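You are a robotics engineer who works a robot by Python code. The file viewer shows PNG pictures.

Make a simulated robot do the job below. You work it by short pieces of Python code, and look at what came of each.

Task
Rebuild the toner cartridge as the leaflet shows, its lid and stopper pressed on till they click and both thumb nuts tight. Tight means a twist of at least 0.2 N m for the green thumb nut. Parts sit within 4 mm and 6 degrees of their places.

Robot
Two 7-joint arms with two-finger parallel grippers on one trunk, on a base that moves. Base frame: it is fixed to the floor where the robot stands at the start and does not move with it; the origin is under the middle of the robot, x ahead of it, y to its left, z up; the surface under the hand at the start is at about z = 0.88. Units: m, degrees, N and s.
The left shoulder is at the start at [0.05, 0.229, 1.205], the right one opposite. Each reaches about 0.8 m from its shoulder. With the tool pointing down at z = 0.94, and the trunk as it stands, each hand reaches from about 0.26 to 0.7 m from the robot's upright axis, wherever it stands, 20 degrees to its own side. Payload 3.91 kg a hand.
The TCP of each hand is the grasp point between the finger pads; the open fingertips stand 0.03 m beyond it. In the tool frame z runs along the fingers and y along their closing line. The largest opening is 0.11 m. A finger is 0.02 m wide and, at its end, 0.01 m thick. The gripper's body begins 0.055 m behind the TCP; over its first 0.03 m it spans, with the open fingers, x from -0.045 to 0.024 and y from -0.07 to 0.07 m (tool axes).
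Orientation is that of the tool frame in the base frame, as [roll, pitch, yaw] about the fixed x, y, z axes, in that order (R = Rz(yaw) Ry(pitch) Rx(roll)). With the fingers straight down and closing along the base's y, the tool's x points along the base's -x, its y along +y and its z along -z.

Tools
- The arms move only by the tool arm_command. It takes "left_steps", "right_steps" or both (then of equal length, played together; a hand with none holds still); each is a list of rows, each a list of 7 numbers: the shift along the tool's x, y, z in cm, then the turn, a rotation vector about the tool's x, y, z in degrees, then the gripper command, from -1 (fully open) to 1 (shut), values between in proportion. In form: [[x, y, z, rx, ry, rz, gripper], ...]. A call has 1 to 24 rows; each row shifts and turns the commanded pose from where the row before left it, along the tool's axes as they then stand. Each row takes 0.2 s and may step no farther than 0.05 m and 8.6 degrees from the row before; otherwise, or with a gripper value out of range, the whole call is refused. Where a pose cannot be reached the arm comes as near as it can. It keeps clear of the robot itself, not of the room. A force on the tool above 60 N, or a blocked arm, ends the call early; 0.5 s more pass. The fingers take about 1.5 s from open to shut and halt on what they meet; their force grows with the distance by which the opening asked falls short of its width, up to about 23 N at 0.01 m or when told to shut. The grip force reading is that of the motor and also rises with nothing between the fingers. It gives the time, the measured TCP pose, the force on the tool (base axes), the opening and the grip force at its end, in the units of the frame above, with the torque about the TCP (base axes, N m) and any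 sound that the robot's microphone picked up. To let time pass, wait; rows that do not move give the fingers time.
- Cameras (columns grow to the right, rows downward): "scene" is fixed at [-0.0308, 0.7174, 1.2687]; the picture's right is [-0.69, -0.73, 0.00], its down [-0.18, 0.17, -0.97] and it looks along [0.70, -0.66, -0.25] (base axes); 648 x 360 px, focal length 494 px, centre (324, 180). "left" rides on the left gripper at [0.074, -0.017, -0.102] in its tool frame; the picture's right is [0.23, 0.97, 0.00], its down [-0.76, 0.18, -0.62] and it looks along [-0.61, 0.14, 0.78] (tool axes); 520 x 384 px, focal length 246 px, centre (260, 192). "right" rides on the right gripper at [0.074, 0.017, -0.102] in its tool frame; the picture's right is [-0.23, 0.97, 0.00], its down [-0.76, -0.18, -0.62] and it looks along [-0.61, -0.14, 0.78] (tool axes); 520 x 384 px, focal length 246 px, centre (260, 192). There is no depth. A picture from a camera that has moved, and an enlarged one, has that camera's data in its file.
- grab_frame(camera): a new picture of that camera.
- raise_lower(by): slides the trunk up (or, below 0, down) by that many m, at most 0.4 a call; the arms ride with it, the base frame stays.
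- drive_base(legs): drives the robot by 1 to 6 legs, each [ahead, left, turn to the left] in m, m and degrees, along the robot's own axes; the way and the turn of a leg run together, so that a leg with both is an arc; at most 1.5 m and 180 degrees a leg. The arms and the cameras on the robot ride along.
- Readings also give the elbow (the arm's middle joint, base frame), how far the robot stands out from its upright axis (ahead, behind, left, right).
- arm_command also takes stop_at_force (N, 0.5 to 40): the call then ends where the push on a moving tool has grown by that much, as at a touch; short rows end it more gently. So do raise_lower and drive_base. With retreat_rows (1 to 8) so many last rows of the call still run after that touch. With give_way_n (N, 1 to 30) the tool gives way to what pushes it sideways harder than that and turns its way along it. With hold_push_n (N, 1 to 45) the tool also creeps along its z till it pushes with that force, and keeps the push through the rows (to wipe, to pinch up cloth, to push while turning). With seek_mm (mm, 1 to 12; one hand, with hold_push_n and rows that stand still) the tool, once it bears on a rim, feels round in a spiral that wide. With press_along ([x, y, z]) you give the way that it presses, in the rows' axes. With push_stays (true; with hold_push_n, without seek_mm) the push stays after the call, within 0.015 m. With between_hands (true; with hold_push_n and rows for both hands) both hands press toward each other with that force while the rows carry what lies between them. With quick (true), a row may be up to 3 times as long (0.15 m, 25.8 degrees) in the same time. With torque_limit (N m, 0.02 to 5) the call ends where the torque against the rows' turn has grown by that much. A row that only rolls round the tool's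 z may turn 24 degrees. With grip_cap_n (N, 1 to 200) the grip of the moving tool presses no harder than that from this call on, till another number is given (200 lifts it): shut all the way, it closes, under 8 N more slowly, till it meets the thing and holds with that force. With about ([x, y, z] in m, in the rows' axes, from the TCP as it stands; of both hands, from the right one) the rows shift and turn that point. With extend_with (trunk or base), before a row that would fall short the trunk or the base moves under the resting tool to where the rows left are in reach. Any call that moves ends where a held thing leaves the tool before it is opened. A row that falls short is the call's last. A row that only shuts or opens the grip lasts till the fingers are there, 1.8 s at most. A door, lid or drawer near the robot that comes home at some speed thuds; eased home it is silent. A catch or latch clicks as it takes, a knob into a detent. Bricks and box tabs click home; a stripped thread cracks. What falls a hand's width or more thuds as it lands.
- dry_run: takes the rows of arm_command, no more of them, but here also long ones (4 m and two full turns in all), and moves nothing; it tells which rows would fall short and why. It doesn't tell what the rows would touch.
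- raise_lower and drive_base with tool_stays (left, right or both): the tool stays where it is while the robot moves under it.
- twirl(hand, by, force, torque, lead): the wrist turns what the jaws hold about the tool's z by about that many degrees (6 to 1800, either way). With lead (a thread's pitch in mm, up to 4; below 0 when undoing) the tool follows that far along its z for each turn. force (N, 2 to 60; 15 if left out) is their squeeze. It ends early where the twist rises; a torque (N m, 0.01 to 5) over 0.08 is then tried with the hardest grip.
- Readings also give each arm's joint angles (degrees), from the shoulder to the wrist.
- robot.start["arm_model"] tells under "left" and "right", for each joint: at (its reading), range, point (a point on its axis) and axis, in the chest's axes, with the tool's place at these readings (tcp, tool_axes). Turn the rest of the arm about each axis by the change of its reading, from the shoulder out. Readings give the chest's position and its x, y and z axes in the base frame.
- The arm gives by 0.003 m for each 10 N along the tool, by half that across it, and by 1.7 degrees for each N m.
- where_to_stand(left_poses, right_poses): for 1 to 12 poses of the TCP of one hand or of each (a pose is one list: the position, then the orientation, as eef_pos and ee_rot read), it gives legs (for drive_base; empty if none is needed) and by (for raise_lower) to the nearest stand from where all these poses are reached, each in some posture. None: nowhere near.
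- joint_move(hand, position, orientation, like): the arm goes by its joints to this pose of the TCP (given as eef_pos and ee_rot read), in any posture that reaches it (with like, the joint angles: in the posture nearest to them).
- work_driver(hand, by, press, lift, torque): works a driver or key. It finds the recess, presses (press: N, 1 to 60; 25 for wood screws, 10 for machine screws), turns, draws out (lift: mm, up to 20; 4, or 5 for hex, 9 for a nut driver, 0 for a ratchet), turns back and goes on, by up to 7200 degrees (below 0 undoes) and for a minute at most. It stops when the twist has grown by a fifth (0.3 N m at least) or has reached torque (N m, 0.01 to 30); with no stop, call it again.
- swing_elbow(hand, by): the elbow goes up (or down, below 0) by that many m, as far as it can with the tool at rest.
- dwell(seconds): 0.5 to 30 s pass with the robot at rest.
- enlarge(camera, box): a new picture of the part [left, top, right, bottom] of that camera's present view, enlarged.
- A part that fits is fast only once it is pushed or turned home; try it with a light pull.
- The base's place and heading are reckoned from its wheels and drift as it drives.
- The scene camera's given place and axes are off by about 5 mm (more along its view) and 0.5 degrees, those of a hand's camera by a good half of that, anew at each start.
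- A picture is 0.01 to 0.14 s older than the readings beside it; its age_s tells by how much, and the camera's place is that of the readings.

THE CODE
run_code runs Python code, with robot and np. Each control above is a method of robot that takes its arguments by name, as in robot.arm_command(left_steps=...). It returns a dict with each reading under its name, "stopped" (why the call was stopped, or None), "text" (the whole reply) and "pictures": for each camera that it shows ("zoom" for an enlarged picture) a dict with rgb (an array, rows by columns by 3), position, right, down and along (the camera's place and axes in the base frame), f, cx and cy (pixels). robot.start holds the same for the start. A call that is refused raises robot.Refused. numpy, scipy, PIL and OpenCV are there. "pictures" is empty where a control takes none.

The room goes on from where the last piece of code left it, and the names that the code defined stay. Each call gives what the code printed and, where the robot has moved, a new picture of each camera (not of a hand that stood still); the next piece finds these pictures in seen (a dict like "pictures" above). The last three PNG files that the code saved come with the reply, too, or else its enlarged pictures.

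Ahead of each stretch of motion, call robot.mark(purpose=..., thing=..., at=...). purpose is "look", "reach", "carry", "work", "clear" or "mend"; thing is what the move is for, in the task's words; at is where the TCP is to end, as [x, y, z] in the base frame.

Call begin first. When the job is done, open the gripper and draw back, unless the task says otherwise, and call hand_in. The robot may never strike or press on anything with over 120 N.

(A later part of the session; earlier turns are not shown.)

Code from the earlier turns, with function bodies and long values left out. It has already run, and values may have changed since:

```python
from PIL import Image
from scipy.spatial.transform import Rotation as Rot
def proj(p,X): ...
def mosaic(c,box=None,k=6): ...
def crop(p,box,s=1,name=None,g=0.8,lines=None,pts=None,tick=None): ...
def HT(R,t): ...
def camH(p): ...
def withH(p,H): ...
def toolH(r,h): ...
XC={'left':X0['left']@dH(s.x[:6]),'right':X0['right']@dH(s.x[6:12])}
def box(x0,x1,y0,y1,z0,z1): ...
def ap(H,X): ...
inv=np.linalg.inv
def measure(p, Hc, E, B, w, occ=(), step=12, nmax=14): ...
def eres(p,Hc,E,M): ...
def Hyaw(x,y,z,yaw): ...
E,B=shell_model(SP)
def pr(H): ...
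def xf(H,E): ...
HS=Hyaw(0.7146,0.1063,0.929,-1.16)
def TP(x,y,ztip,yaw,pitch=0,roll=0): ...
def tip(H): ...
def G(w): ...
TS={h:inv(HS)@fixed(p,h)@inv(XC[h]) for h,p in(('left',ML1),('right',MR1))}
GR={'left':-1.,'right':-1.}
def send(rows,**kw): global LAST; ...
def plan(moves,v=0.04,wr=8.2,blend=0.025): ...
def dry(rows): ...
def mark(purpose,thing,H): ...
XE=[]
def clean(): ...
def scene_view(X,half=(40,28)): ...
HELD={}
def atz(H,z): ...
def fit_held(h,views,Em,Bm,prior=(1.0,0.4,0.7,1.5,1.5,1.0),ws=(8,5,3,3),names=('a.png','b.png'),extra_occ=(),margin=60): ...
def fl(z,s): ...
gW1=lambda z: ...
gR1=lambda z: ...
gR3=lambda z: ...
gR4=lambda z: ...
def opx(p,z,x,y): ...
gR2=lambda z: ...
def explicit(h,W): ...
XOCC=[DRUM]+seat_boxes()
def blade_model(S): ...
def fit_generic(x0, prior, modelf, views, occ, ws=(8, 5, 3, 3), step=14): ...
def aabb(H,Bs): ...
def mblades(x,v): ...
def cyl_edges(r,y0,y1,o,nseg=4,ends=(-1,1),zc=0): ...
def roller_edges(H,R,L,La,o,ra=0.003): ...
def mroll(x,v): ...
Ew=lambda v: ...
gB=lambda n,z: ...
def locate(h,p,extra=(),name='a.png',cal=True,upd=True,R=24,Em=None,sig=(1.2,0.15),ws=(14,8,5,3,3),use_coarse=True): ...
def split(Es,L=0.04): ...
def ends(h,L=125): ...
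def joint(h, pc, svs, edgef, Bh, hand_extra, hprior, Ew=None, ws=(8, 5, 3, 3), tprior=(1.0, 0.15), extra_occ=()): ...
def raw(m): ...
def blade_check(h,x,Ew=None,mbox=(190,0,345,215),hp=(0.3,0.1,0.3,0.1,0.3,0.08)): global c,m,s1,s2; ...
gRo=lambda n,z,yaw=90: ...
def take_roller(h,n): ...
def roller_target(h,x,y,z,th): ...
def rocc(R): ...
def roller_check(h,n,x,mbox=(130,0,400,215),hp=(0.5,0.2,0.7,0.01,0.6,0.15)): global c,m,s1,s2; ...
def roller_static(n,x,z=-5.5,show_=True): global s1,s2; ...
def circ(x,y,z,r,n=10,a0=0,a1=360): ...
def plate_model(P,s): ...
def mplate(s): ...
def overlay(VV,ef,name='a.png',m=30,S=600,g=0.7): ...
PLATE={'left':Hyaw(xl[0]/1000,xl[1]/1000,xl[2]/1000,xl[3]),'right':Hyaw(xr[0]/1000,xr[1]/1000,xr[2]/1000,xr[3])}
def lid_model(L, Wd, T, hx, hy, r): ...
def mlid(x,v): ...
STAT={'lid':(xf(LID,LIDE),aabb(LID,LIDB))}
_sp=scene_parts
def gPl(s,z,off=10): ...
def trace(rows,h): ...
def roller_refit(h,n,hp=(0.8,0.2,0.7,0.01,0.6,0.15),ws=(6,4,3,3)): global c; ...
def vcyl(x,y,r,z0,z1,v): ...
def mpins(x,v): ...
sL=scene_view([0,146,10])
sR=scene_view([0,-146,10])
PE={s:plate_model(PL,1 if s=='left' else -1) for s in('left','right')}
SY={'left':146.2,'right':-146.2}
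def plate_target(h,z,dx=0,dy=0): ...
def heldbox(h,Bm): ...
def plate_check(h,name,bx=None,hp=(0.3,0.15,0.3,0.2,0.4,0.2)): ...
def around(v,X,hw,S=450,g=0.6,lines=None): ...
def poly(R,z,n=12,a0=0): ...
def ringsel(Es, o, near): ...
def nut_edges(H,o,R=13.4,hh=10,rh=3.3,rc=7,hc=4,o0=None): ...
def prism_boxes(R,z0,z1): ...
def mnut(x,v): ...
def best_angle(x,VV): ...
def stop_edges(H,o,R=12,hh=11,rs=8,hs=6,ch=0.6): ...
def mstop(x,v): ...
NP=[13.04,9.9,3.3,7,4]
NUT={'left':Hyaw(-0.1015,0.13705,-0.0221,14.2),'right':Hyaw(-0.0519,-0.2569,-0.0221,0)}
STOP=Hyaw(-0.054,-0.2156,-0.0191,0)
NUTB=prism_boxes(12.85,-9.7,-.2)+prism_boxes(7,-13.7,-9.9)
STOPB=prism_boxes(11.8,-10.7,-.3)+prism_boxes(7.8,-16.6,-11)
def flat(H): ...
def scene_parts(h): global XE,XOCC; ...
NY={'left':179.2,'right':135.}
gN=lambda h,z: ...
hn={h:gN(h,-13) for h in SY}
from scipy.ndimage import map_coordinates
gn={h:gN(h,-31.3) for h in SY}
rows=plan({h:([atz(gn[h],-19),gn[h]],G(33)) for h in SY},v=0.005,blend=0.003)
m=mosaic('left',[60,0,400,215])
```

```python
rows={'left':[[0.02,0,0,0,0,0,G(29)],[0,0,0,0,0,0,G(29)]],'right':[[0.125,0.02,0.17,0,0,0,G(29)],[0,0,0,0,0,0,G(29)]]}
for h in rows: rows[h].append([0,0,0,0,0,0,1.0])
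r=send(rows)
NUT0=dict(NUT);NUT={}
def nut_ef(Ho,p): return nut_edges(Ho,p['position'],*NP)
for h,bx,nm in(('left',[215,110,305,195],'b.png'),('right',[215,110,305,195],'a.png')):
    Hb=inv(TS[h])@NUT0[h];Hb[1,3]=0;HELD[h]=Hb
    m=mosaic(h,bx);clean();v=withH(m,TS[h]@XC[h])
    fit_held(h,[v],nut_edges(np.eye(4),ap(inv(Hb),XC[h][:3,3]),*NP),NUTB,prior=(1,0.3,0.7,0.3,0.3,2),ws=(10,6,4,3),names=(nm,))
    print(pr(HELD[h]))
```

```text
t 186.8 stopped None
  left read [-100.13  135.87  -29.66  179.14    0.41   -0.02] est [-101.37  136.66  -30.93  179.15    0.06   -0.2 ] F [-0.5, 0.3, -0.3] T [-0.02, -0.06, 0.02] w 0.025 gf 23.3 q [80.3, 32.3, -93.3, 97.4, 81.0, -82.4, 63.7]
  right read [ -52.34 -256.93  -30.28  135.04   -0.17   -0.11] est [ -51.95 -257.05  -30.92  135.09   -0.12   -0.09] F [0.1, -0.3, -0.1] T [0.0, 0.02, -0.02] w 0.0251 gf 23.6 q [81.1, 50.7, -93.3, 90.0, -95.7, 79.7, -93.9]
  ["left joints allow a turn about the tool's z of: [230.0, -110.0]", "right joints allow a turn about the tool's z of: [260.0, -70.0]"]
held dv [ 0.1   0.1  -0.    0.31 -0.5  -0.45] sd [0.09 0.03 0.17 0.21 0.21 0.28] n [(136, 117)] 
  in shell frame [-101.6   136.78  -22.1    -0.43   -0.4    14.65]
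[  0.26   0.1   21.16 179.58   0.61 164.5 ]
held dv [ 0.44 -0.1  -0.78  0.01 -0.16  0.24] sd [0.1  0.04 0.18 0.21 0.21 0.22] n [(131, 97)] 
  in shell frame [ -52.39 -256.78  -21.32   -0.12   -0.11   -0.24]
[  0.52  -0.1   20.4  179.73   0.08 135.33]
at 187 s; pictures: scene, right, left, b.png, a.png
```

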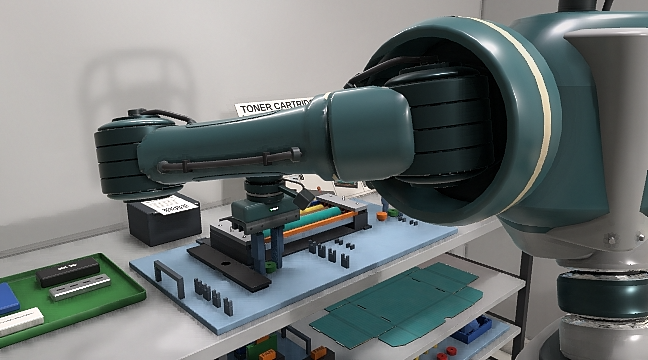

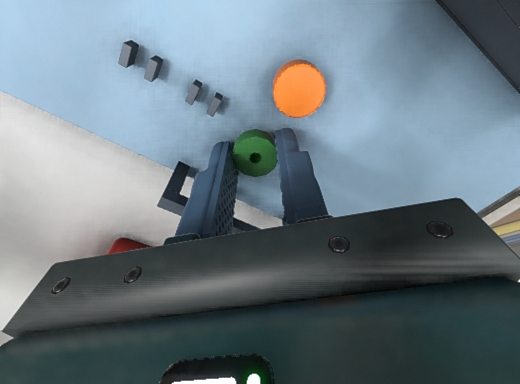

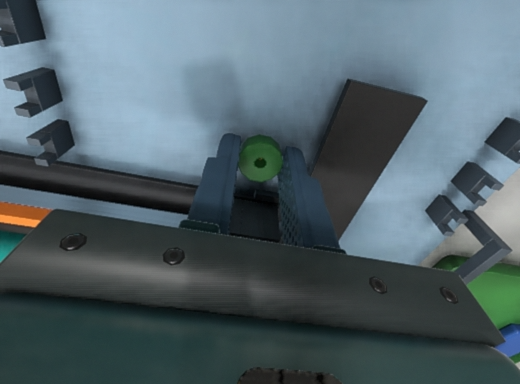

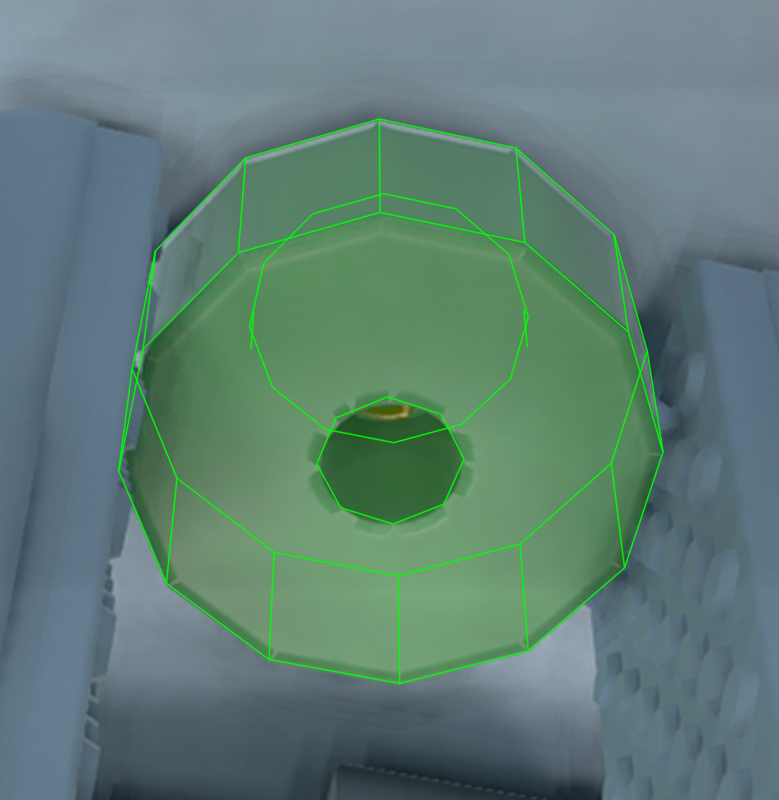

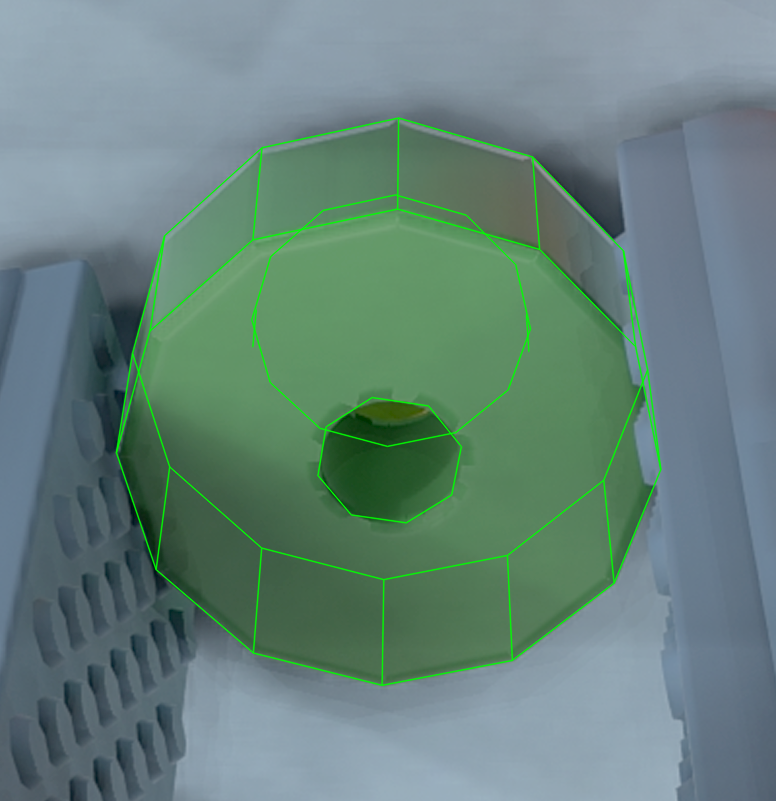

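```python
for h in SY:
    H=HELD[h];a=np.degrees(np.arctan2(H[1,0],H[0,0]));HELD[h]=HT(Rot.from_euler('xyz',[180,0,a],degrees=True).as_matrix(),H[:3,3])
def nut_target(h,z,yaw=None,dx=0,dy=0):
    T=TP(0,0,0,NY[h] if yaw is None else yaw);T[:3,3]+=np.array([dx,SY[h]+dy,z])/1000-(T@HELD[h])[:3,3];return T
hv={h:nut_target(h,43.5) for h in SY}
rows=plan({h:([atz(TS[h],48),atz(hv[h],50),hv[h]],1.0) for h in SY},v=0.033,blend=0.018)
trace(rows,'left');trace(rows,'right')
mark('carry','green thumb nuts',hv['left']);r=send(rows)
def stud_edges(h,v,z1=24.3): return vcyl(0,SY[h],2.9,16,z1,v)
def nut_check(h,name,hp=(0.4,0.1,0.6,0.3,0.3,0.5),bx=None,loc=True):
    scene_parts(h);m=mosaic(h,bx or ([90,0,400,215] if h=='left' else [120,0,430,215]))
    ex=[box(-14,14,-14,14,HELD[h][2,3]*1000-1,HELD[h][2,3]*1000+15)]
    if loc: locate(h,m,extra=ex,name=None)
    sv=scene_view([0,SY[h],30],half=(25,18))
    c=joint(h,raw(m),[sv],nut_ef,NUTB,ex,hp,ws=(6,4,3,3),extra_occ=XOCC)
    Ho=TS[h]@HELD[h];print(' nut bottom',(ap(Ho,np.array([0,0,-0.014]))*1000).round(2),'in tool',pr(HELD[h]))
    vis=lambda L:[e for e in L if (e[0]-c['position'])@c['along']>0.03 and (e[1]-c['position'])@c['along']>0.03]
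    a=crop(c,[0,0,c['rgb'].shape[1],c['rgb'].shape[0]],0.5,lines=vis(nut_ef(Ho,c)+[(*e,(255,0,0)) for e in STAT['plate'+h][0]]),g=0.6)
    b=around(sv,[0,SY[h],30],25,S=a.shape[0],lines=nut_ef(Ho,sv)+[(*e,(255,0,255)) for e in stud_edges(h,sv)])
    Image.fromarray(np.hstack([a,b])).save(name);clean()
nut_check('left','a.png');nut_check('right','b.png')
```

```text
[-101.37  136.66  -18.39  179.15    0.06   -0.2 ] [-101.6  136.8   -9.6] 1.0
[-101.37  136.66    6.69  179.15    0.06   -0.2 ] [-101.6  136.8   15.5] 1.0
[-101.08  136.69   34.27  179.15    0.06   -0.2 ] [-101.3  136.8   43.1] 1.0
[-80.92 138.56  48.4  179.16   0.05  -0.16] [-81.2 138.7  57.2] 1.0
[-53.42 141.11  48.94 179.18   0.03  -0.1 ] [-53.7 141.2  57.8] 1.0
[-25.92 143.66  49.49 179.19   0.02  -0.05] [-26.2 143.8  58.3] 1.0
[ -1.47 145.93  46.67 179.2    0.    -0.  ] [ -1.7 146.   55.5] 1.0
[  0.26 146.09  34.66 179.2    0.     0.  ] [ -0.  146.2  43.5] 1.0
[ -51.95 -257.05  -16.96  135.09   -0.12   -0.09] [ -52.4 -256.8   -7.4] 1.0
[ -51.95 -257.05   10.97  135.09   -0.12   -0.09] [ -52.4 -256.8   20.6] 1.0
[ -50.8  -254.62   41.23  135.09   -0.12   -0.09] [ -51.2 -254.3   50.8] 1.0
[ -38.65 -228.98   48.51  135.07   -0.09   -0.07] [ -39.1 -228.7   58.1] 1.0
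[ -25.5  -201.23   49.01  135.05   -0.06   -0.04] [ -25.9 -200.9   58.6] 1.0
[ -12.35 -173.49   49.51  135.02   -0.03   -0.02] [ -12.8 -173.2   59.1] 1.0
[  -0.59 -148.67   47.02  135.     -0.     -0.  ] [  -1.  -148.4   56.6] 1.0
[   0.44 -146.5    33.9   135.      0.      0.  ] [  -0.  -146.2   43.5] 1.0
t 188.9 stopped None
  left read [  0.84 145.3   36.4  179.04   0.41   0.38] est [  0.26 146.09  34.66 179.2    0.     0.  ] F [0.3, 0.2, -0.1] T [0.02, -0.01, -0.02] w 0.025 gf 22.8 q [87.3, 22.8, -89.6, 70.8, 87.9, -88.1, 45.8]
  right read [   1.24 -146.55   33.87  135.14   -0.07    0.39] est [   0.44 -146.5    33.9   135.      0.      0.  ] F [0.5, 0.1, 0.1] T [-0.04, 0.0, 0.0] w 0.0251 gf 22.9 q [87.0, 30.5, -89.6, 75.6, -92.6, 88.3, -88.7]
  ["left joints allow a turn about the tool's z of: [210.0, -120.0]", "right joints allow a turn about the tool's z of: [260.0, -80.0]"]
locate left n 651 inl 543 med 0.37 coarse 2.22 
  vision [  1.68 144.81  35.01 179.24   0.11  -0.05] 
  pred   [  0.26 146.09  34.66 179.2    0.     0.  ] 
  read   [  1.22 145.31  35.14 179.08   0.46   0.34] sd [0.05 0.04 0.04 0.03 0.05 0.02]
joint tool [  1.67 144.8   35.04 179.25   0.11  -0.07] read [  1.22 145.31  35.14 179.08   0.46   0.34] 
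 held dv [ 0.22 -0.05 -0.64  0.07  0.15 -0.06] in shell [  1.2  144.89  44.52  -0.12   0.26  14.8 ] inl [(632, 525), (95, 70), (57, 52)]
 nut bottom [  1.15 144.84  30.52] in tool [  0.48   0.06  20.52 179.97  -0.17 164.45]
locate right n 631 inl 502 med 0.61 coarse 2.33 
  vision [   1.02 -146.29   33.07  135.1     0.25    0.47] 
  pred   [   0.44 -146.5    33.9   135.      0.      0.  ] 
  read   [   1.75 -146.77   32.92  135.2     0.01    0.3 ] sd [0.05 0.04 0.05 0.03 0.04 0.01]
joint tool [   1.02 -146.3    33.06  135.1     0.24    0.43] read [   1.75 -146.77   32.92  135.2     0.01    0.3 ] 
 held dv [ 0.12  0.01 -0.26  0.1  -0.03  0.11] in shell [   0.48 -145.83   42.92   -0.57   -0.09   -0.34] inl [(637, 495), (100, 84), (69, 60)]
 nut bottom [   0.5  -145.97   28.92] in tool [  0.64  -0.09  20.14 179.9   -0.05 135.44]
at 189 s; pictures: scene, right, left, a.png, b.png
```

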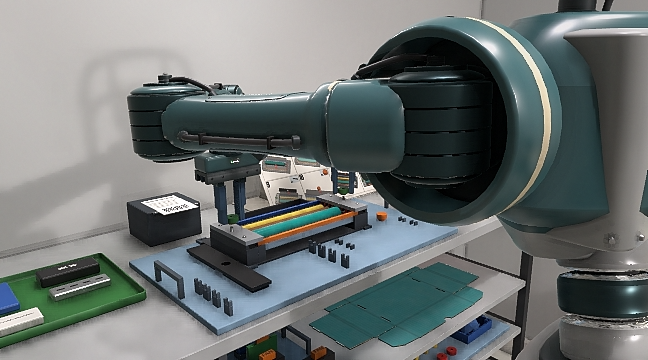

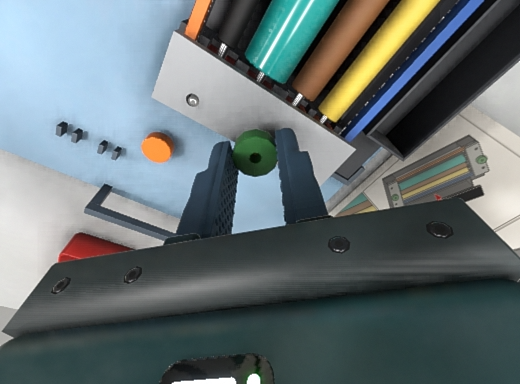

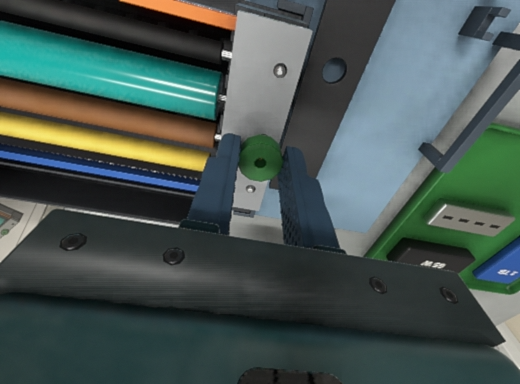

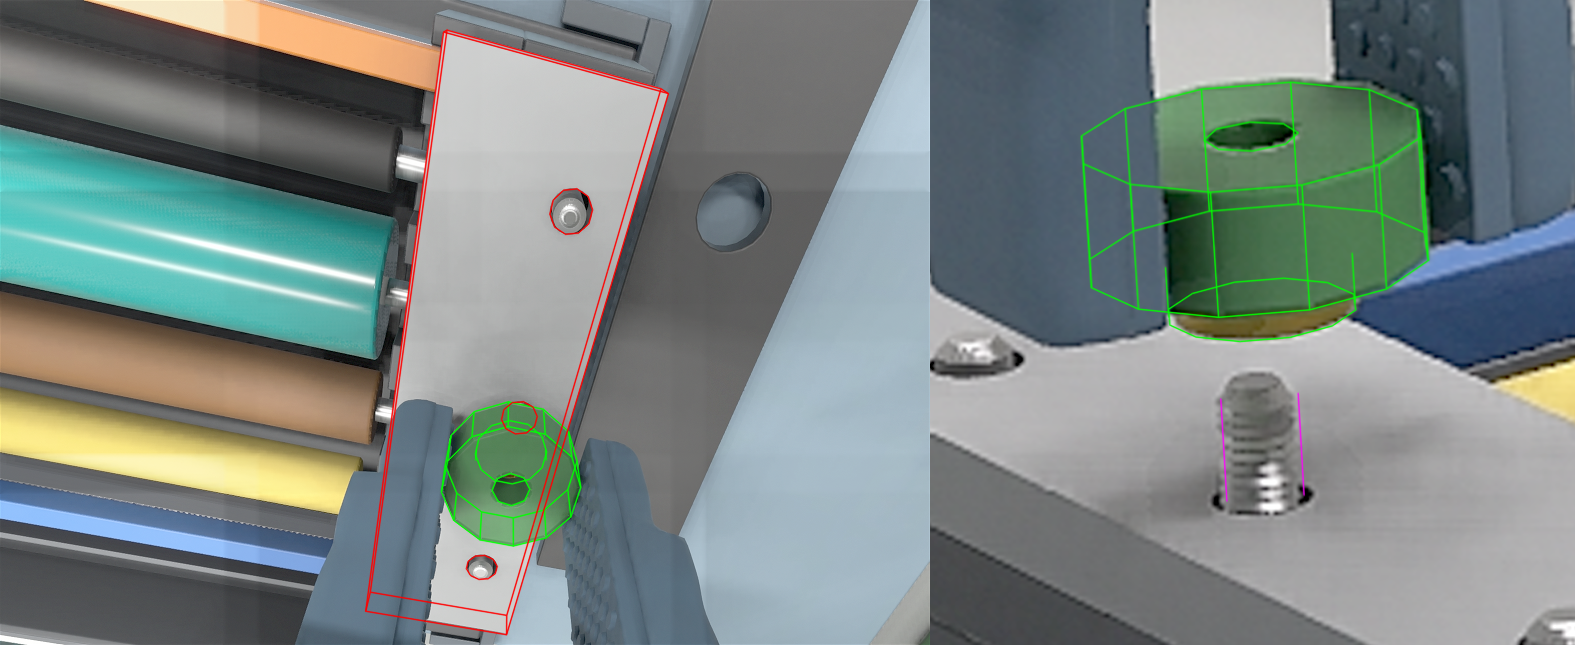

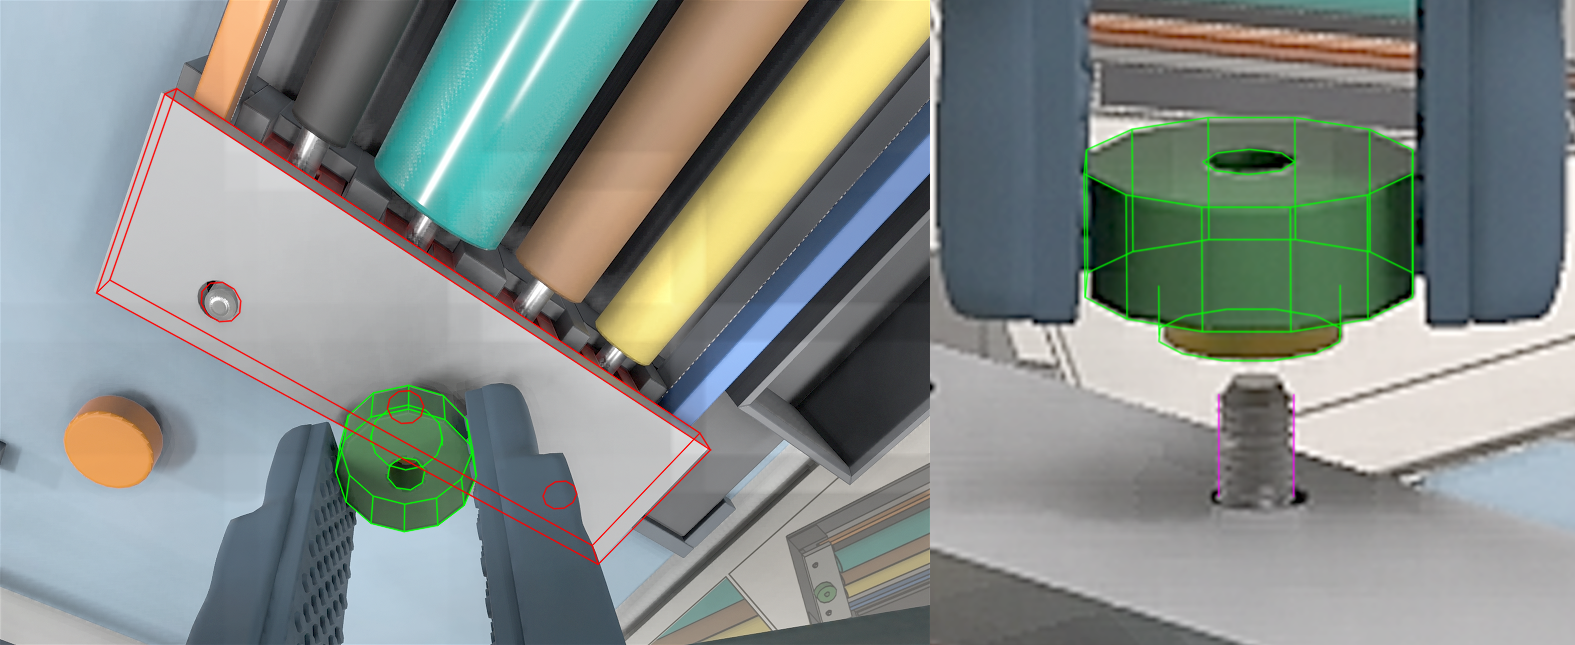

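```python
W={h:[nut_target(h,41.8,dx=0.1 if h=='left' else 0,dy=0.15 if h=='left' else 0),nut_target(h,34,dx=0.1 if h=='left' else 0,dy=0.15 if h=='left' else 0)] for h in SY}
mark('carry','green thumb nuts',W['left'][-1])
rows=plan({h:(W[h],1.0) for h in SY},v=0.001,blend=0.0005)
r=send(rows,stop_at_force=4)
print(r['text'])
nut_check('left','a.png',hp=(0.15,0.1,0.2,0.3,0.3,0.5));nut_check('right','b.png',hp=(0.15,0.1,0.2,0.3,0.3,0.5))
```

```text
t 191.3 stopped stopped in row 10 (left hand): the force on the tool changed by as much as was asked; the commanded pose now lies on the row's line, as far along as the tool got
  left read [ -1.64 146.25  31.9  179.14   0.41   0.28] est [  0.58 146.29  24.52 179.2    0.     0.  ] F [-0.8, 0.3, 0.4] T [0.01, 0.02, -0.02] w 0.025 gf 22.9 q [86.7, 23.4, -89.6, 71.6, 87.5, -87.7, 46.1]
  right read [   0.1  -145.7    30.17  135.14    0.13   -0.01] est [   0.51 -146.59   24.14  135.      0.      0.  ] F [0.4, -0.4, 0.1] T [0.05, 0.01, -0.01] w 0.0251 gf 23.2 q [86.5, 30.5, -89.5, 75.5, -92.4, 88.0, -88.9]
  ["left joints allow a turn about the tool's z of: [210.0, -120.0]", "right joints allow a turn about the tool's z of: [260.0, -80.0]", "stopped in row 10 (left hand): the force on the tool changed by as much as was asked; the commanded pose now lies on the row's line, as far along as the tool got"]
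t: 191.3
left_eef_pos: [0.7188, 0.2525, 0.9877]
left_ee_rot: [-179.6, 0.3, 178.0]
left_ft_force: [-0.8, 0.3, 0.4]
left_ft_torque: [0.01, 0.02, -0.02]
left_grip_width: 0.025
left_gripper_force: 22.9
left_joint angles: [86.7, 23.4, -89.6, 71.6, 87.5, -87.7, 46.1]
left_elbow: [0.5029, 0.4636, 1.1897]
right_eef_pos: [0.7149, -0.0396, 0.9859]
right_ee_rot: [-179.9, 0.0, 134.0]
right_ft_force: [0.4, -0.4, 0.1]
right_ft_torque: [0.05, 0.01, -0.01]
right_grip_width: 0.0251
right_gripper_force: 23.2
right_joint angles: [86.5, 30.5, -89.5, 75.5, -92.4, 88.0, -88.9]
right_elbow: [0.4906, -0.2365, 1.1856]
left joints allow a turn about the tool's z of: [210.0, -120.0]
right joints allow a turn about the tool's z of: [260.0, -80.0]
trunk travel left (down, up): [-0.424, 0.079]
robot x, y, heading: [0.16, 0.1294, 0.4]
stands out: [0.61, 0.295, 0.396, 0.432]
chest position: [0.1623, 0.1306, 1.2038]
chest axes: [[1.0, 0.0027, 0.0], [-0.0027, 1.0, 0.0], [0.0, 0.0, 1.0]]
stopped in row 10 (left hand): the force on the tool changed by as much as was asked; the commanded pose now lies on the row's line, as far along as the tool got
locate left n 651 inl 528 med 0.42 coarse 2.36 
  vision [ -0.64 146.97  30.09 179.28   0.16  -0.15] 
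  pred   [  0.58 146.29  24.52 179.2    0.     0.  ] 
  read   [ -0.88 147.37  30.33 179.16   0.46   0.28] sd [0.04 0.03 0.04 0.03 0.04 0.02]
joint tool [ -0.64 146.96  30.1  179.28   0.16  -0.15] read [ -0.88 147.37  30.33 179.16   0.46   0.28] 
 held dv [-0.06 -0.04  0.2   0.14 -0.1   0.06] in shell [ -1.04 147.02  39.38  -0.3    0.28  14.78] inl [(656, 528), (89, 68), (56, 51)]
 nut bottom [ -1.09 146.93  25.38] in tool [  0.42   0.02  20.72 179.81  -0.1  164.5 ]
locate right n 620 inl 488 med 0.62 coarse 2.32 
  vision [   0.14 -145.71   28.89  135.13    0.24   -0.05] 
  pred   [   0.51 -146.59   24.14  135.      0.      0.  ] 
  read   [   0.19 -145.33   29.12  135.23    0.09   -0.13] sd [0.05 0.04 0.05 0.03 0.05 0.01]
joint tool [   0.11 -145.7    28.94  135.13    0.24   -0.04] read [   0.19 -145.33   29.12  135.23    0.09   -0.13] 
 held dv [ 0.02 -0.    0.01  0.   -0.11 -0.  ] in shell [  -0.38 -145.27   38.79   -0.32    0.16   -0.3 ] inl [(630, 490), (102, 86), (70, 60)]
 nut bottom [  -0.42 -145.35   24.79] in tool [  0.66  -0.09  20.15 179.82   0.03 135.43]
at 191 s; pictures: scene, right, left, a.png, b.png
```

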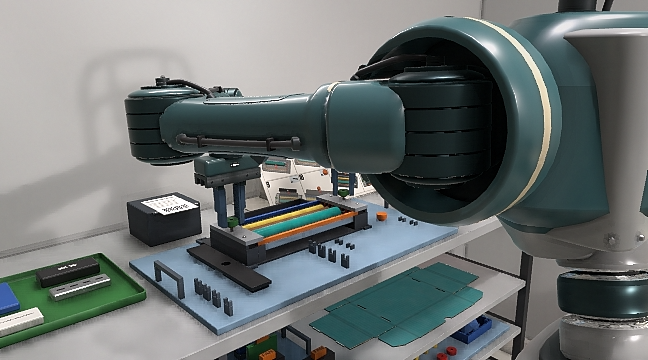

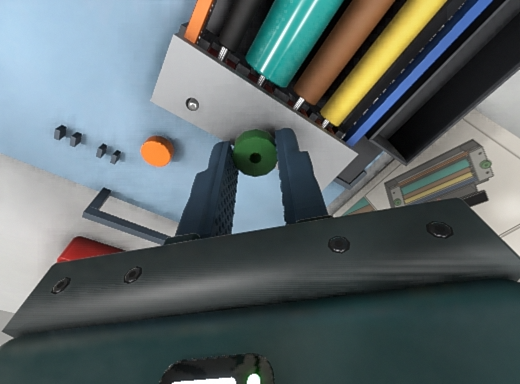

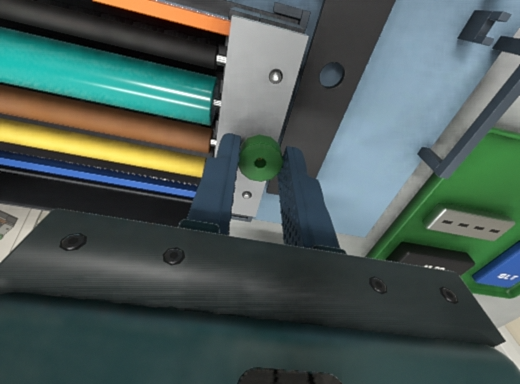

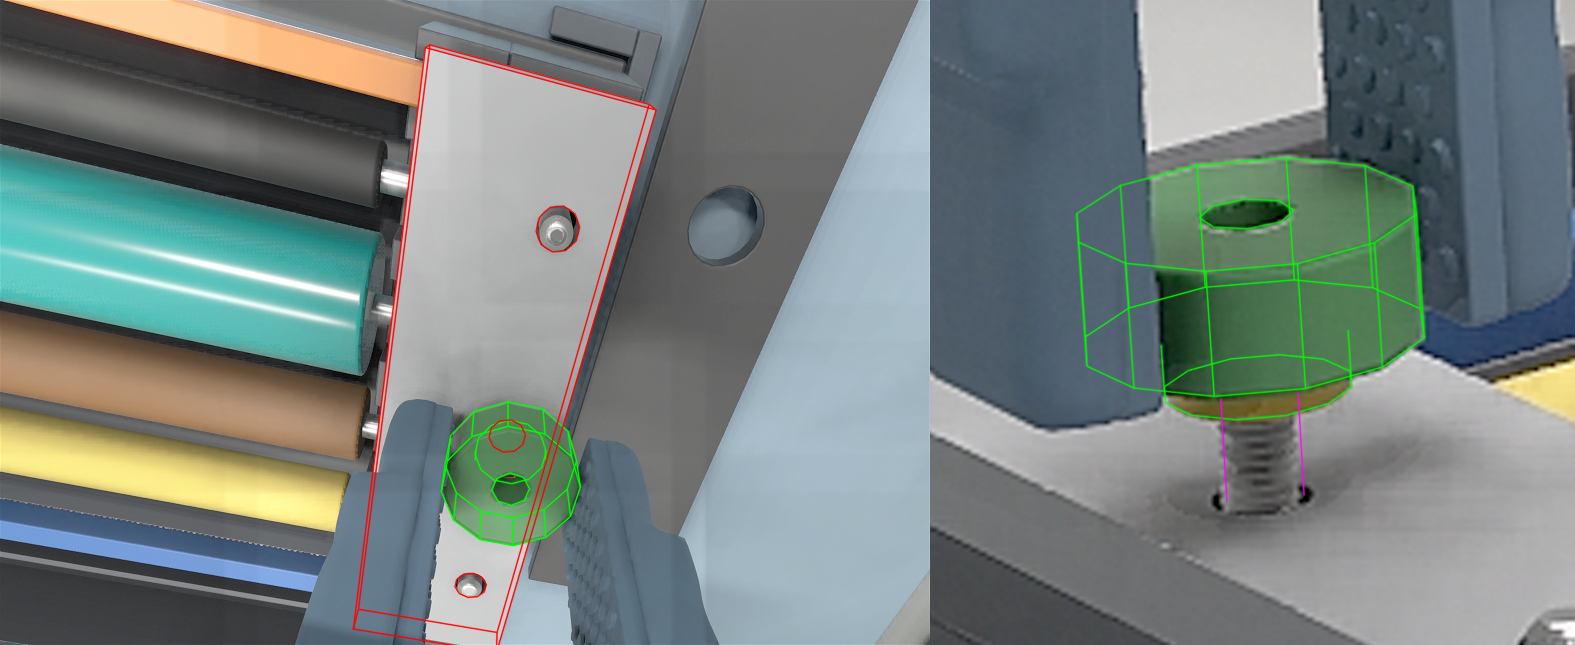

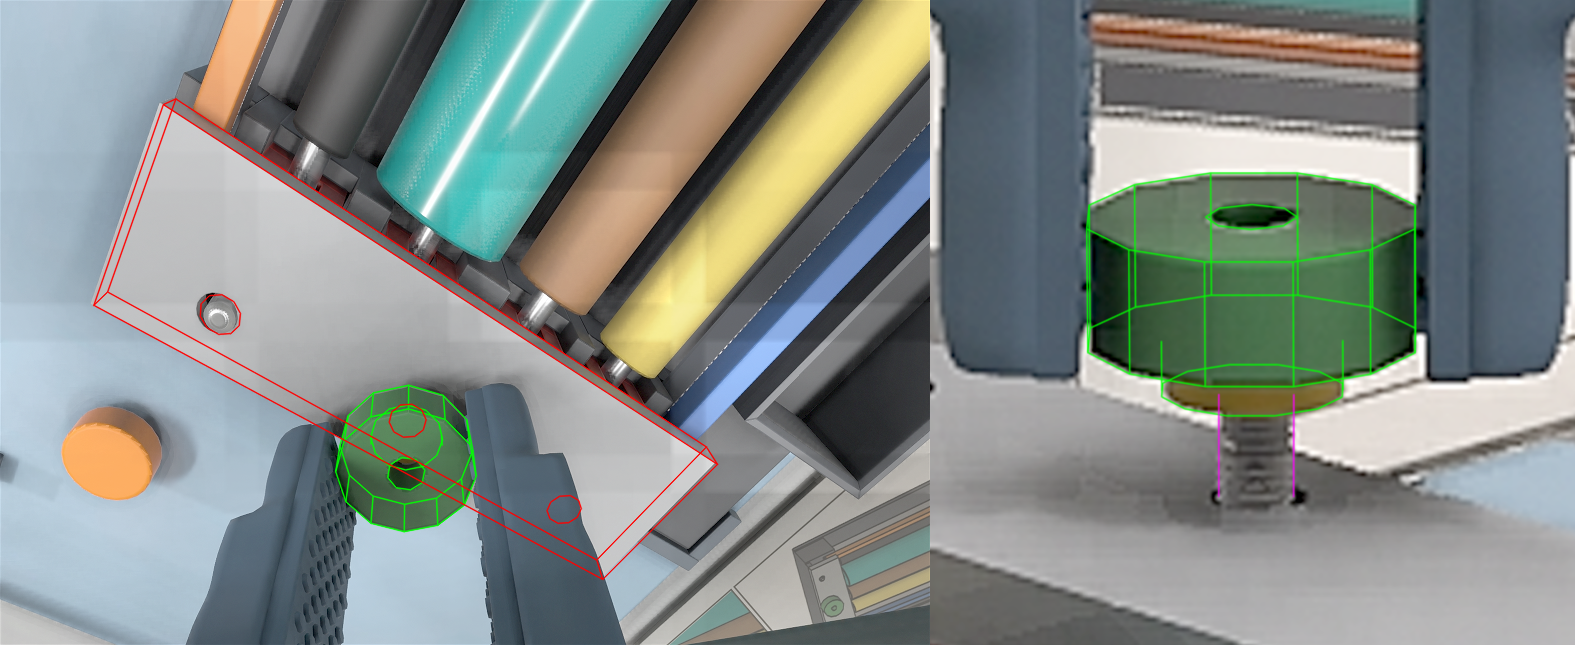

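```python
def lateral(h):
    b=ap(TS[h]@HELD[h],np.array([0,0,-0.014]));d=np.array([0,SY[h]/1000,b[2]])-b;return TS[h][:3,:3].T@d*100
d=lateral('left')*0.85;print(d)
rows={'left':[[d[0],d[1],0.05,0,0,0,1.0],[0,0,0,0,0,0,1.0],[0,0,0,0,0,0,1.0]]+[[0,0,0,0,0,18,1.0]]*10}
mark('work','left green thumb nut',TS['left'])
r=send(rows,hold_push_n=5,torque_limit=0.15)
print(r['text'])
nut_check('left','a.png',hp=(0.15,0.1,0.3,0.3,0.3,1.0))
```

```text
[-0.0935 -0.0606 -0.0001]
t 194.5 stopped None
  left read [ -0.43 145.98  24.7  358.74  -0.21  -0.08] est [  0.28 146.34  29.6  359.28  -0.16   0.15] F [-3.5, 0.4, 4.8] T [0.02, 0.09, 0.01] w 0.025 gf 22.8 q [84.1, 22.7, -86.3, 70.5, 84.7, -89.3, -134.9]
  ["left joints allow a turn about the tool's z of: [30.0, -310.0]"]
t: 194.5
left_eef_pos: [0.7201, 0.2521, 0.9805]
left_ee_rot: [179.8, -0.1, -2.4]
left_ft_force: [-3.5, 0.4, 4.8]
left_ft_torque: [0.02, 0.09, 0.01]
left_grip_width: 0.025
left_gripper_force: 22.8
left_joint angles: [84.1, 22.7, -86.3, 70.5, 84.7, -89.3, -134.9]
left_elbow: [0.5037, 0.4616, 1.1735]
right_eef_pos: [0.7146, -0.0382, 0.9854]
right_ee_rot: [-179.9, 0.0, 134.0]
right_ft_force: [-0.2, -0.2, 0.0]
right_ft_torque: [-0.05, 0.01, -0.02]
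right_grip_width: 0.0251
right_gripper_force: 23.1
right_joint angles: [86.5, 30.6, -89.5, 75.7, -92.4, 88.0, -88.7]
right_elbow: [0.4912, -0.2358, 1.1879]
left joints allow a turn about the tool's z of: [30.0, -310.0]
trunk travel left (down, up): [-0.424, 0.079]
robot x, y, heading: [0.16, 0.1294, 0.4]
stands out: [0.659, 0.295, 0.395, 0.432]
chest position: [0.1608, 0.1303, 1.2038]
chest axes: [[1.0, 0.0028, 0.0011], [-0.0028, 1.0, 0.0], [-0.0011, 0.0, 1.0]]
locate left n 486 inl 380 med 0.52 coarse 2.05 
  vision [ -0.25 146.31  24.38 358.71  -0.08  -0.29] 
  pred   [  0.28 146.34  29.6  359.28  -0.16   0.15] 
  read   [ -0.99 146.91  23.92 358.72  -0.24  -0.04] sd [0.04 0.03 0.05 0.02 0.04 0.01]
joint tool [ -0.26 146.31  24.39 358.71  -0.08  -0.29] read [ -0.99 146.91  23.92 358.72  -0.24  -0.04] 
 held dv [-0.11 -0.01 -0.02  0.01  0.11 -0.35] in shell [   0.01  146.3    33.69   -0.02    0.46 -165.44] inl [(481, 377), (101, 83), (59, 50)]
 nut bottom [  0.12 146.33  19.69] in tool [  0.31   0.02  20.7  179.83  -0.21 164.16]
at 194 s; pictures: scene, left, a.png
```

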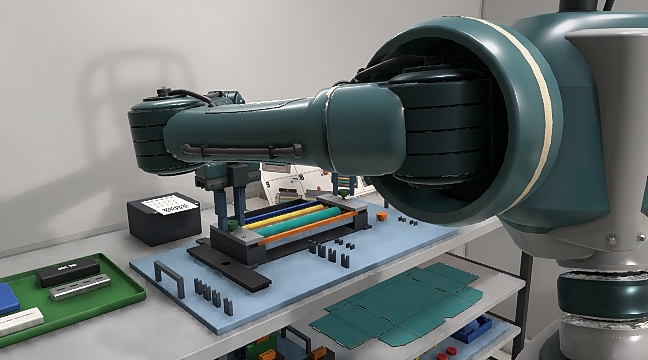

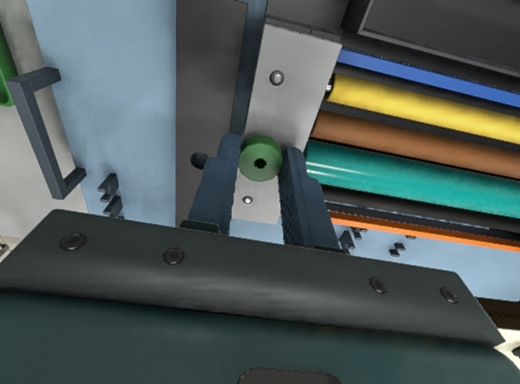

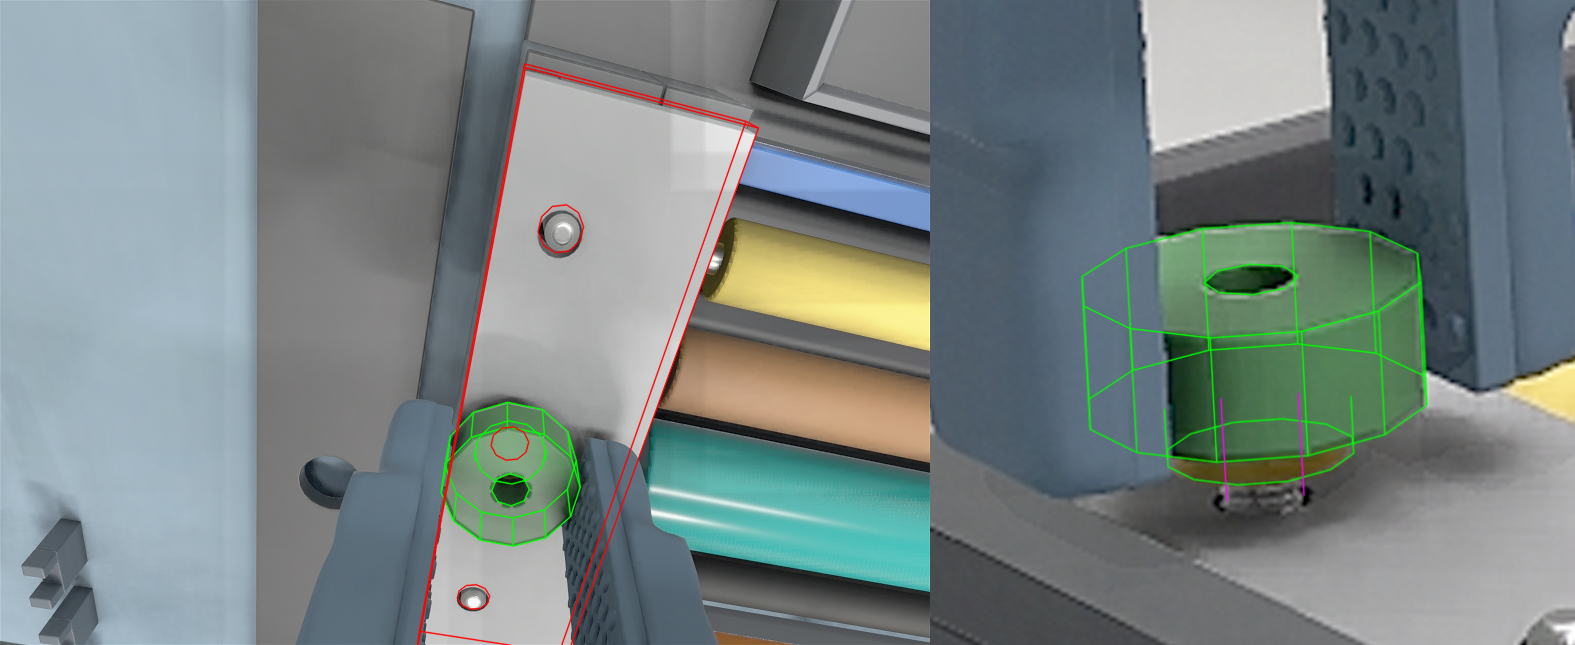

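```python
mark('work','left green thumb nut',atz(TS['left'],20.7))
r=robot.twirl(hand='left',by=1800,torque=0.32,lead=1.0);LAST=r
print(r['text']);print(tip(inv(HS)@toolH(r,'left')))
sv=scene_view([0,SY['left'],25],half=(25,18));Image.fromarray(around(sv,[0,SY['left'],25],25,S=700)).save('a.png');clean()
```

```text
t: 258.8
left_eef_pos: [0.7202, 0.2524, 0.9786]
left_ee_rot: [179.4, 0.5, -12.9]
left_ft_force: [0.2, -0.4, 0.9]
left_mean force: [-0.07, 0.28, -0.09]
left_ft_torque: [0.0, 0.02, 0.02]
left_grip_width: 0.04
left_gripper_force: 0.1
left_joint angles: [69.7, 18.5, -60.6, 70.0, 64.3, -103.5, -149.6]
left_elbow: [0.4975, 0.4416, 1.1086]
right_eef_pos: [0.7136, -0.0389, 0.9864]
right_ee_rot: [-179.9, -0.1, 134.0]
right_ft_force: [0.7, 0.0, 0.9]
right_mean force: [-0.25, 0.02, 1.58]
right_ft_torque: [-0.01, 0.0, 0.0]
right_grip_width: 0.0251
right_gripper_force: 22.7
right_joint angles: [86.6, 30.6, -89.5, 75.7, -92.3, 88.2, -88.7]
right_elbow: [0.4912, -0.2358, 1.1879]
trunk travel left (down, up): [-0.424, 0.079]
robot x, y, heading: [0.16, 0.1294, 0.4]
stands out: [0.661, 0.295, 0.385, 0.432]
chest position: [0.1608, 0.1305, 1.2021]
chest axes: [[1.0, 0.0027, 0.0002], [-0.0027, 1.0, -0.0001], [-0.0002, 0.0001, 1.0]]
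fingers rolled: 1090.0
strokes: 7
[ -0.71 146.13  22.8  348.24  -0.62   0.52]
at 259 s; pictures: scene, left, a.png
```

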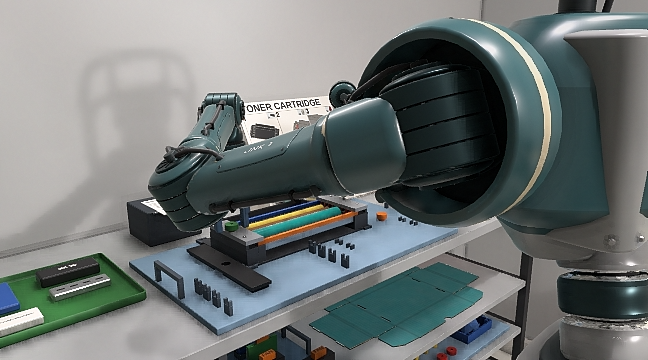

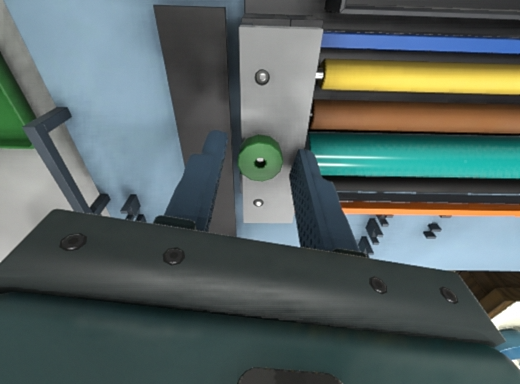

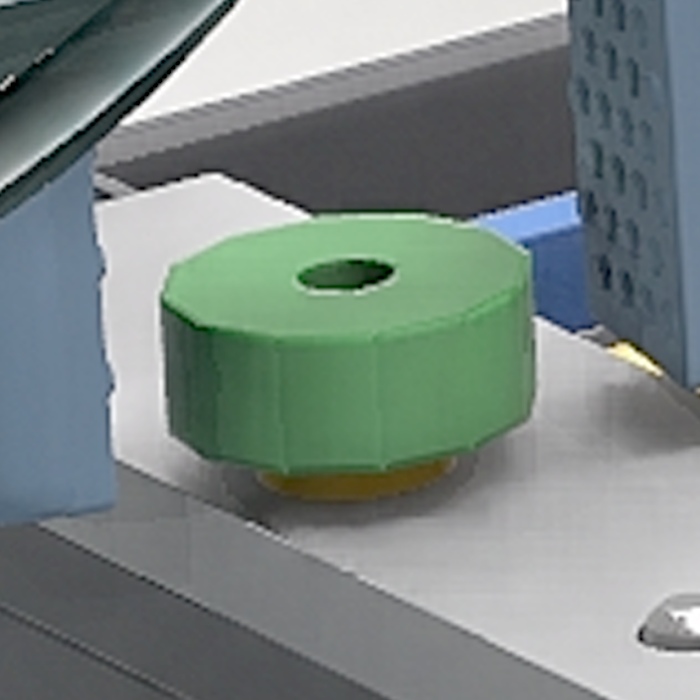

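```python
print(r['stopped'],[k for k in r if not k.startswith(('left_','right_'))])
TS['left']=inv(HS)@toolH(r,'left');GR['left']=G(40);HELD['left']=None
def nut_static(h,z0,name='a.png',loc=True):
    global cN
    scene_parts(h);m=mosaic(h,[90,0,430,215])
    c=locate(h,m,extra=[box(-14,14,-14,14,15,36)],name=None);cN=c
    sv=scene_view([0,SY[h],25],half=(25,18));w=LAST[h+'_grip_width']
    hb=aabb(TS[h],[box(-10,10,s*(w*500+0.8),s*(w*500+11),-60,30) for s in(-1,1)])
    best=None
    for a in(0,10,20):
        import io,contextlib
        with contextlib.redirect_stdout(io.StringIO()) as f:
            x=fit_generic([0,SY[h],z0,a]+NP,[.3,.3,1.5,8,.01,.01,.01,.01,.01],mnut,[(c,(h,w)),(sv,None)],B,ws=(10,6,4,3),step=5)
        Em,Bm=mnut(x,c);M=measure(c,camH(c),Em,Bm,3,[],step=5);sc=int((abs(eres(c,camH(c),Em,M))<1).sum())
        if best is None or sc>best[0]:best=(sc,x,f.getvalue())
    x=best[1];print('nut',x[:4].round(2),'bottom',round(x[2]-13.9,2),best[0],best[2].split('\n')[1][-30:])
    overlay([c,sv],lambda v:mnut(x,v)[0],name=name,S=600,m=40);clean();return x
xn=nut_static('left',31)
```

```text
None ['stopped', 'text', 't', 'trunk travel left (down, up)', 'robot x, y, heading', 'stands out', 'chest position', 'chest axes', 'fingers rolled', 'strokes', 'pictures']
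locate left n 575 inl 395 med 0.63 coarse 2.22 
  vision [ -0.4  146.37  21.7  348.23  -0.46   0.51] 
  pred   [ -0.71 146.13  22.8  348.24  -0.62   0.52] 
  read   [ -1.15 146.54  21.73 348.21  -0.61   0.57] sd [0.04 0.03 0.05 0.02 0.04 0.02]
nut [ -0.01 146.3   30.64   6.94] bottom 16.74 159 1 0.01] [(208, 189), (79, 64)]
at 259 s; pictures: a.png
```

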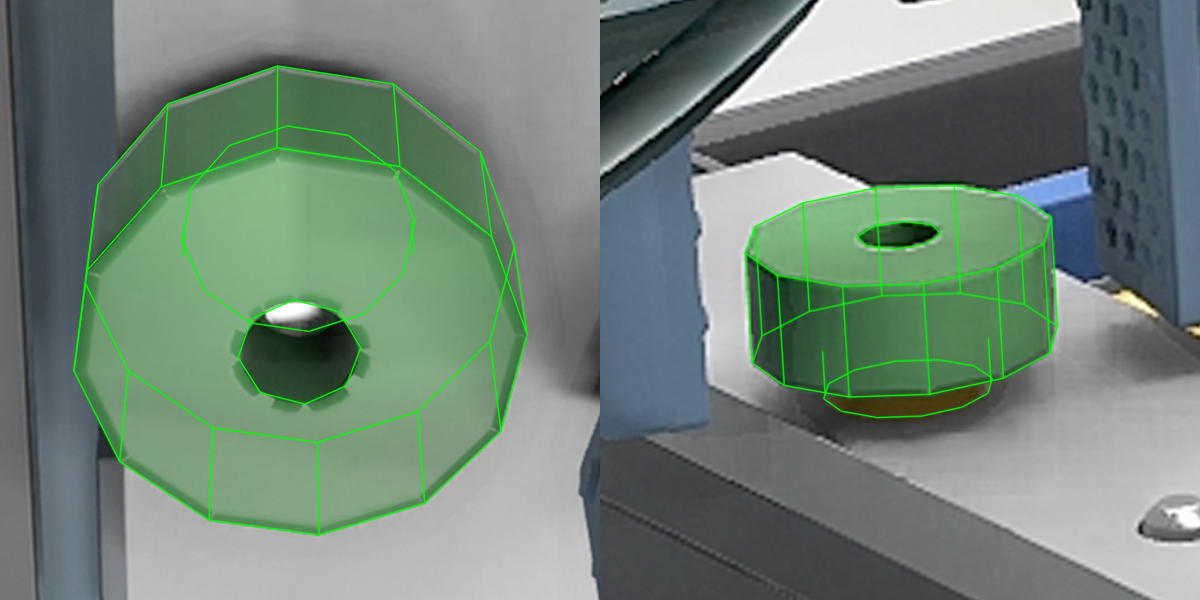

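```python
def roll_rows(h,Tend,turn,g,step=23.5):
    # one row that mends place and tilt, then pure rolls about the tool's z that end in Tend
    s=np.sign(turn);first=s*7.5;rest=turn-first;n=int(np.ceil((abs(rest)-8)/step));mid=(rest-s*8)/n
    T1=Tend@HT(Rot.from_euler('z',-rest,degrees=True).as_matrix(),np.zeros(3));d=inv(TS[h])@T1
    return [[float(v) for v in np.r_[d[:3,3]*100,np.degrees(Rot.from_matrix(d[:3,:3]).as_rotvec()),g]]]+[[0,0,0,0,0,float(mid),g]]*n+[[0,0,0,0,0,float(s*8),g]]
yw=xn[3]+15+240;Te=TP(0,146.3,21.4,yw)
rows={'left':roll_rows('left',Te,-(yw-(tip(TS['left'])[3]-360)),G(33))};print(np.round(rows['left'],2));dry(rows)
mark('work','left green thumb nut',Te);r=send(rows);print(r['left_elbow'])
xn2=nut_static('left',30.6)
```

```text
[[  0.01   0.02   0.03   0.42   0.54  -7.5    0.4 ]
 [  0.     0.     0.     0.     0.   -23.47   0.4 ]
 [  0.     0.     0.     0.     0.   -23.47   0.4 ]
 [  0.     0.     0.     0.     0.   -23.47   0.4 ]
 [  0.     0.     0.     0.     0.   -23.47   0.4 ]
 [  0.     0.     0.     0.     0.   -23.47   0.4 ]
 [  0.     0.     0.     0.     0.   -23.47   0.4 ]
 [  0.     0.     0.     0.     0.   -23.47   0.4 ]
 [  0.     0.     0.     0.     0.   -23.47   0.4 ]
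 [  0.     0.     0.     0.     0.   -23.47   0.4 ]
 [  0.     0.     0.     0.     0.   -23.47   0.4 ]
 [  0.     0.     0.     0.     0.   -23.47   0.4 ]
 [  0.     0.     0.     0.     0.    -8.     0.4 ]]
13 rows: every row is in reach
t 261.8 stopped None
  left read [  0.89 145.07  22.2  262.34  -0.12   0.08] est [  0.   146.3   21.4  261.94   0.     0.  ] F [0.0, 0.1, 0.5] T [-0.01, -0.02, 0.01] w 0.033 gf 0.0 q [66.7, 16.6, -55.1, 70.3, 58.4, -106.3, 123.0]
  ["left joints allow a turn about the tool's z of: [300.0, -50.0]"]
[0.4966, 0.4336, 1.0951]
locate left n 644 inl 480 med 0.67 coarse 2.43 
  vision [  0.84 145.18  21.06 262.29  -0.28   0.04] 
  pred   [  0.   146.3   21.4  261.94   0.     0.  ] 
  read   [  0.69 145.64  21.44 262.34   0.01   0.08] sd [0.03 0.03 0.04 0.03 0.03 0.01]
nut [  0.2  146.49  29.91   6.84] bottom 16.01 140 1 0.01] [(186, 151), (35, 17)]
at 262 s; pictures: scene, left, a.png
```

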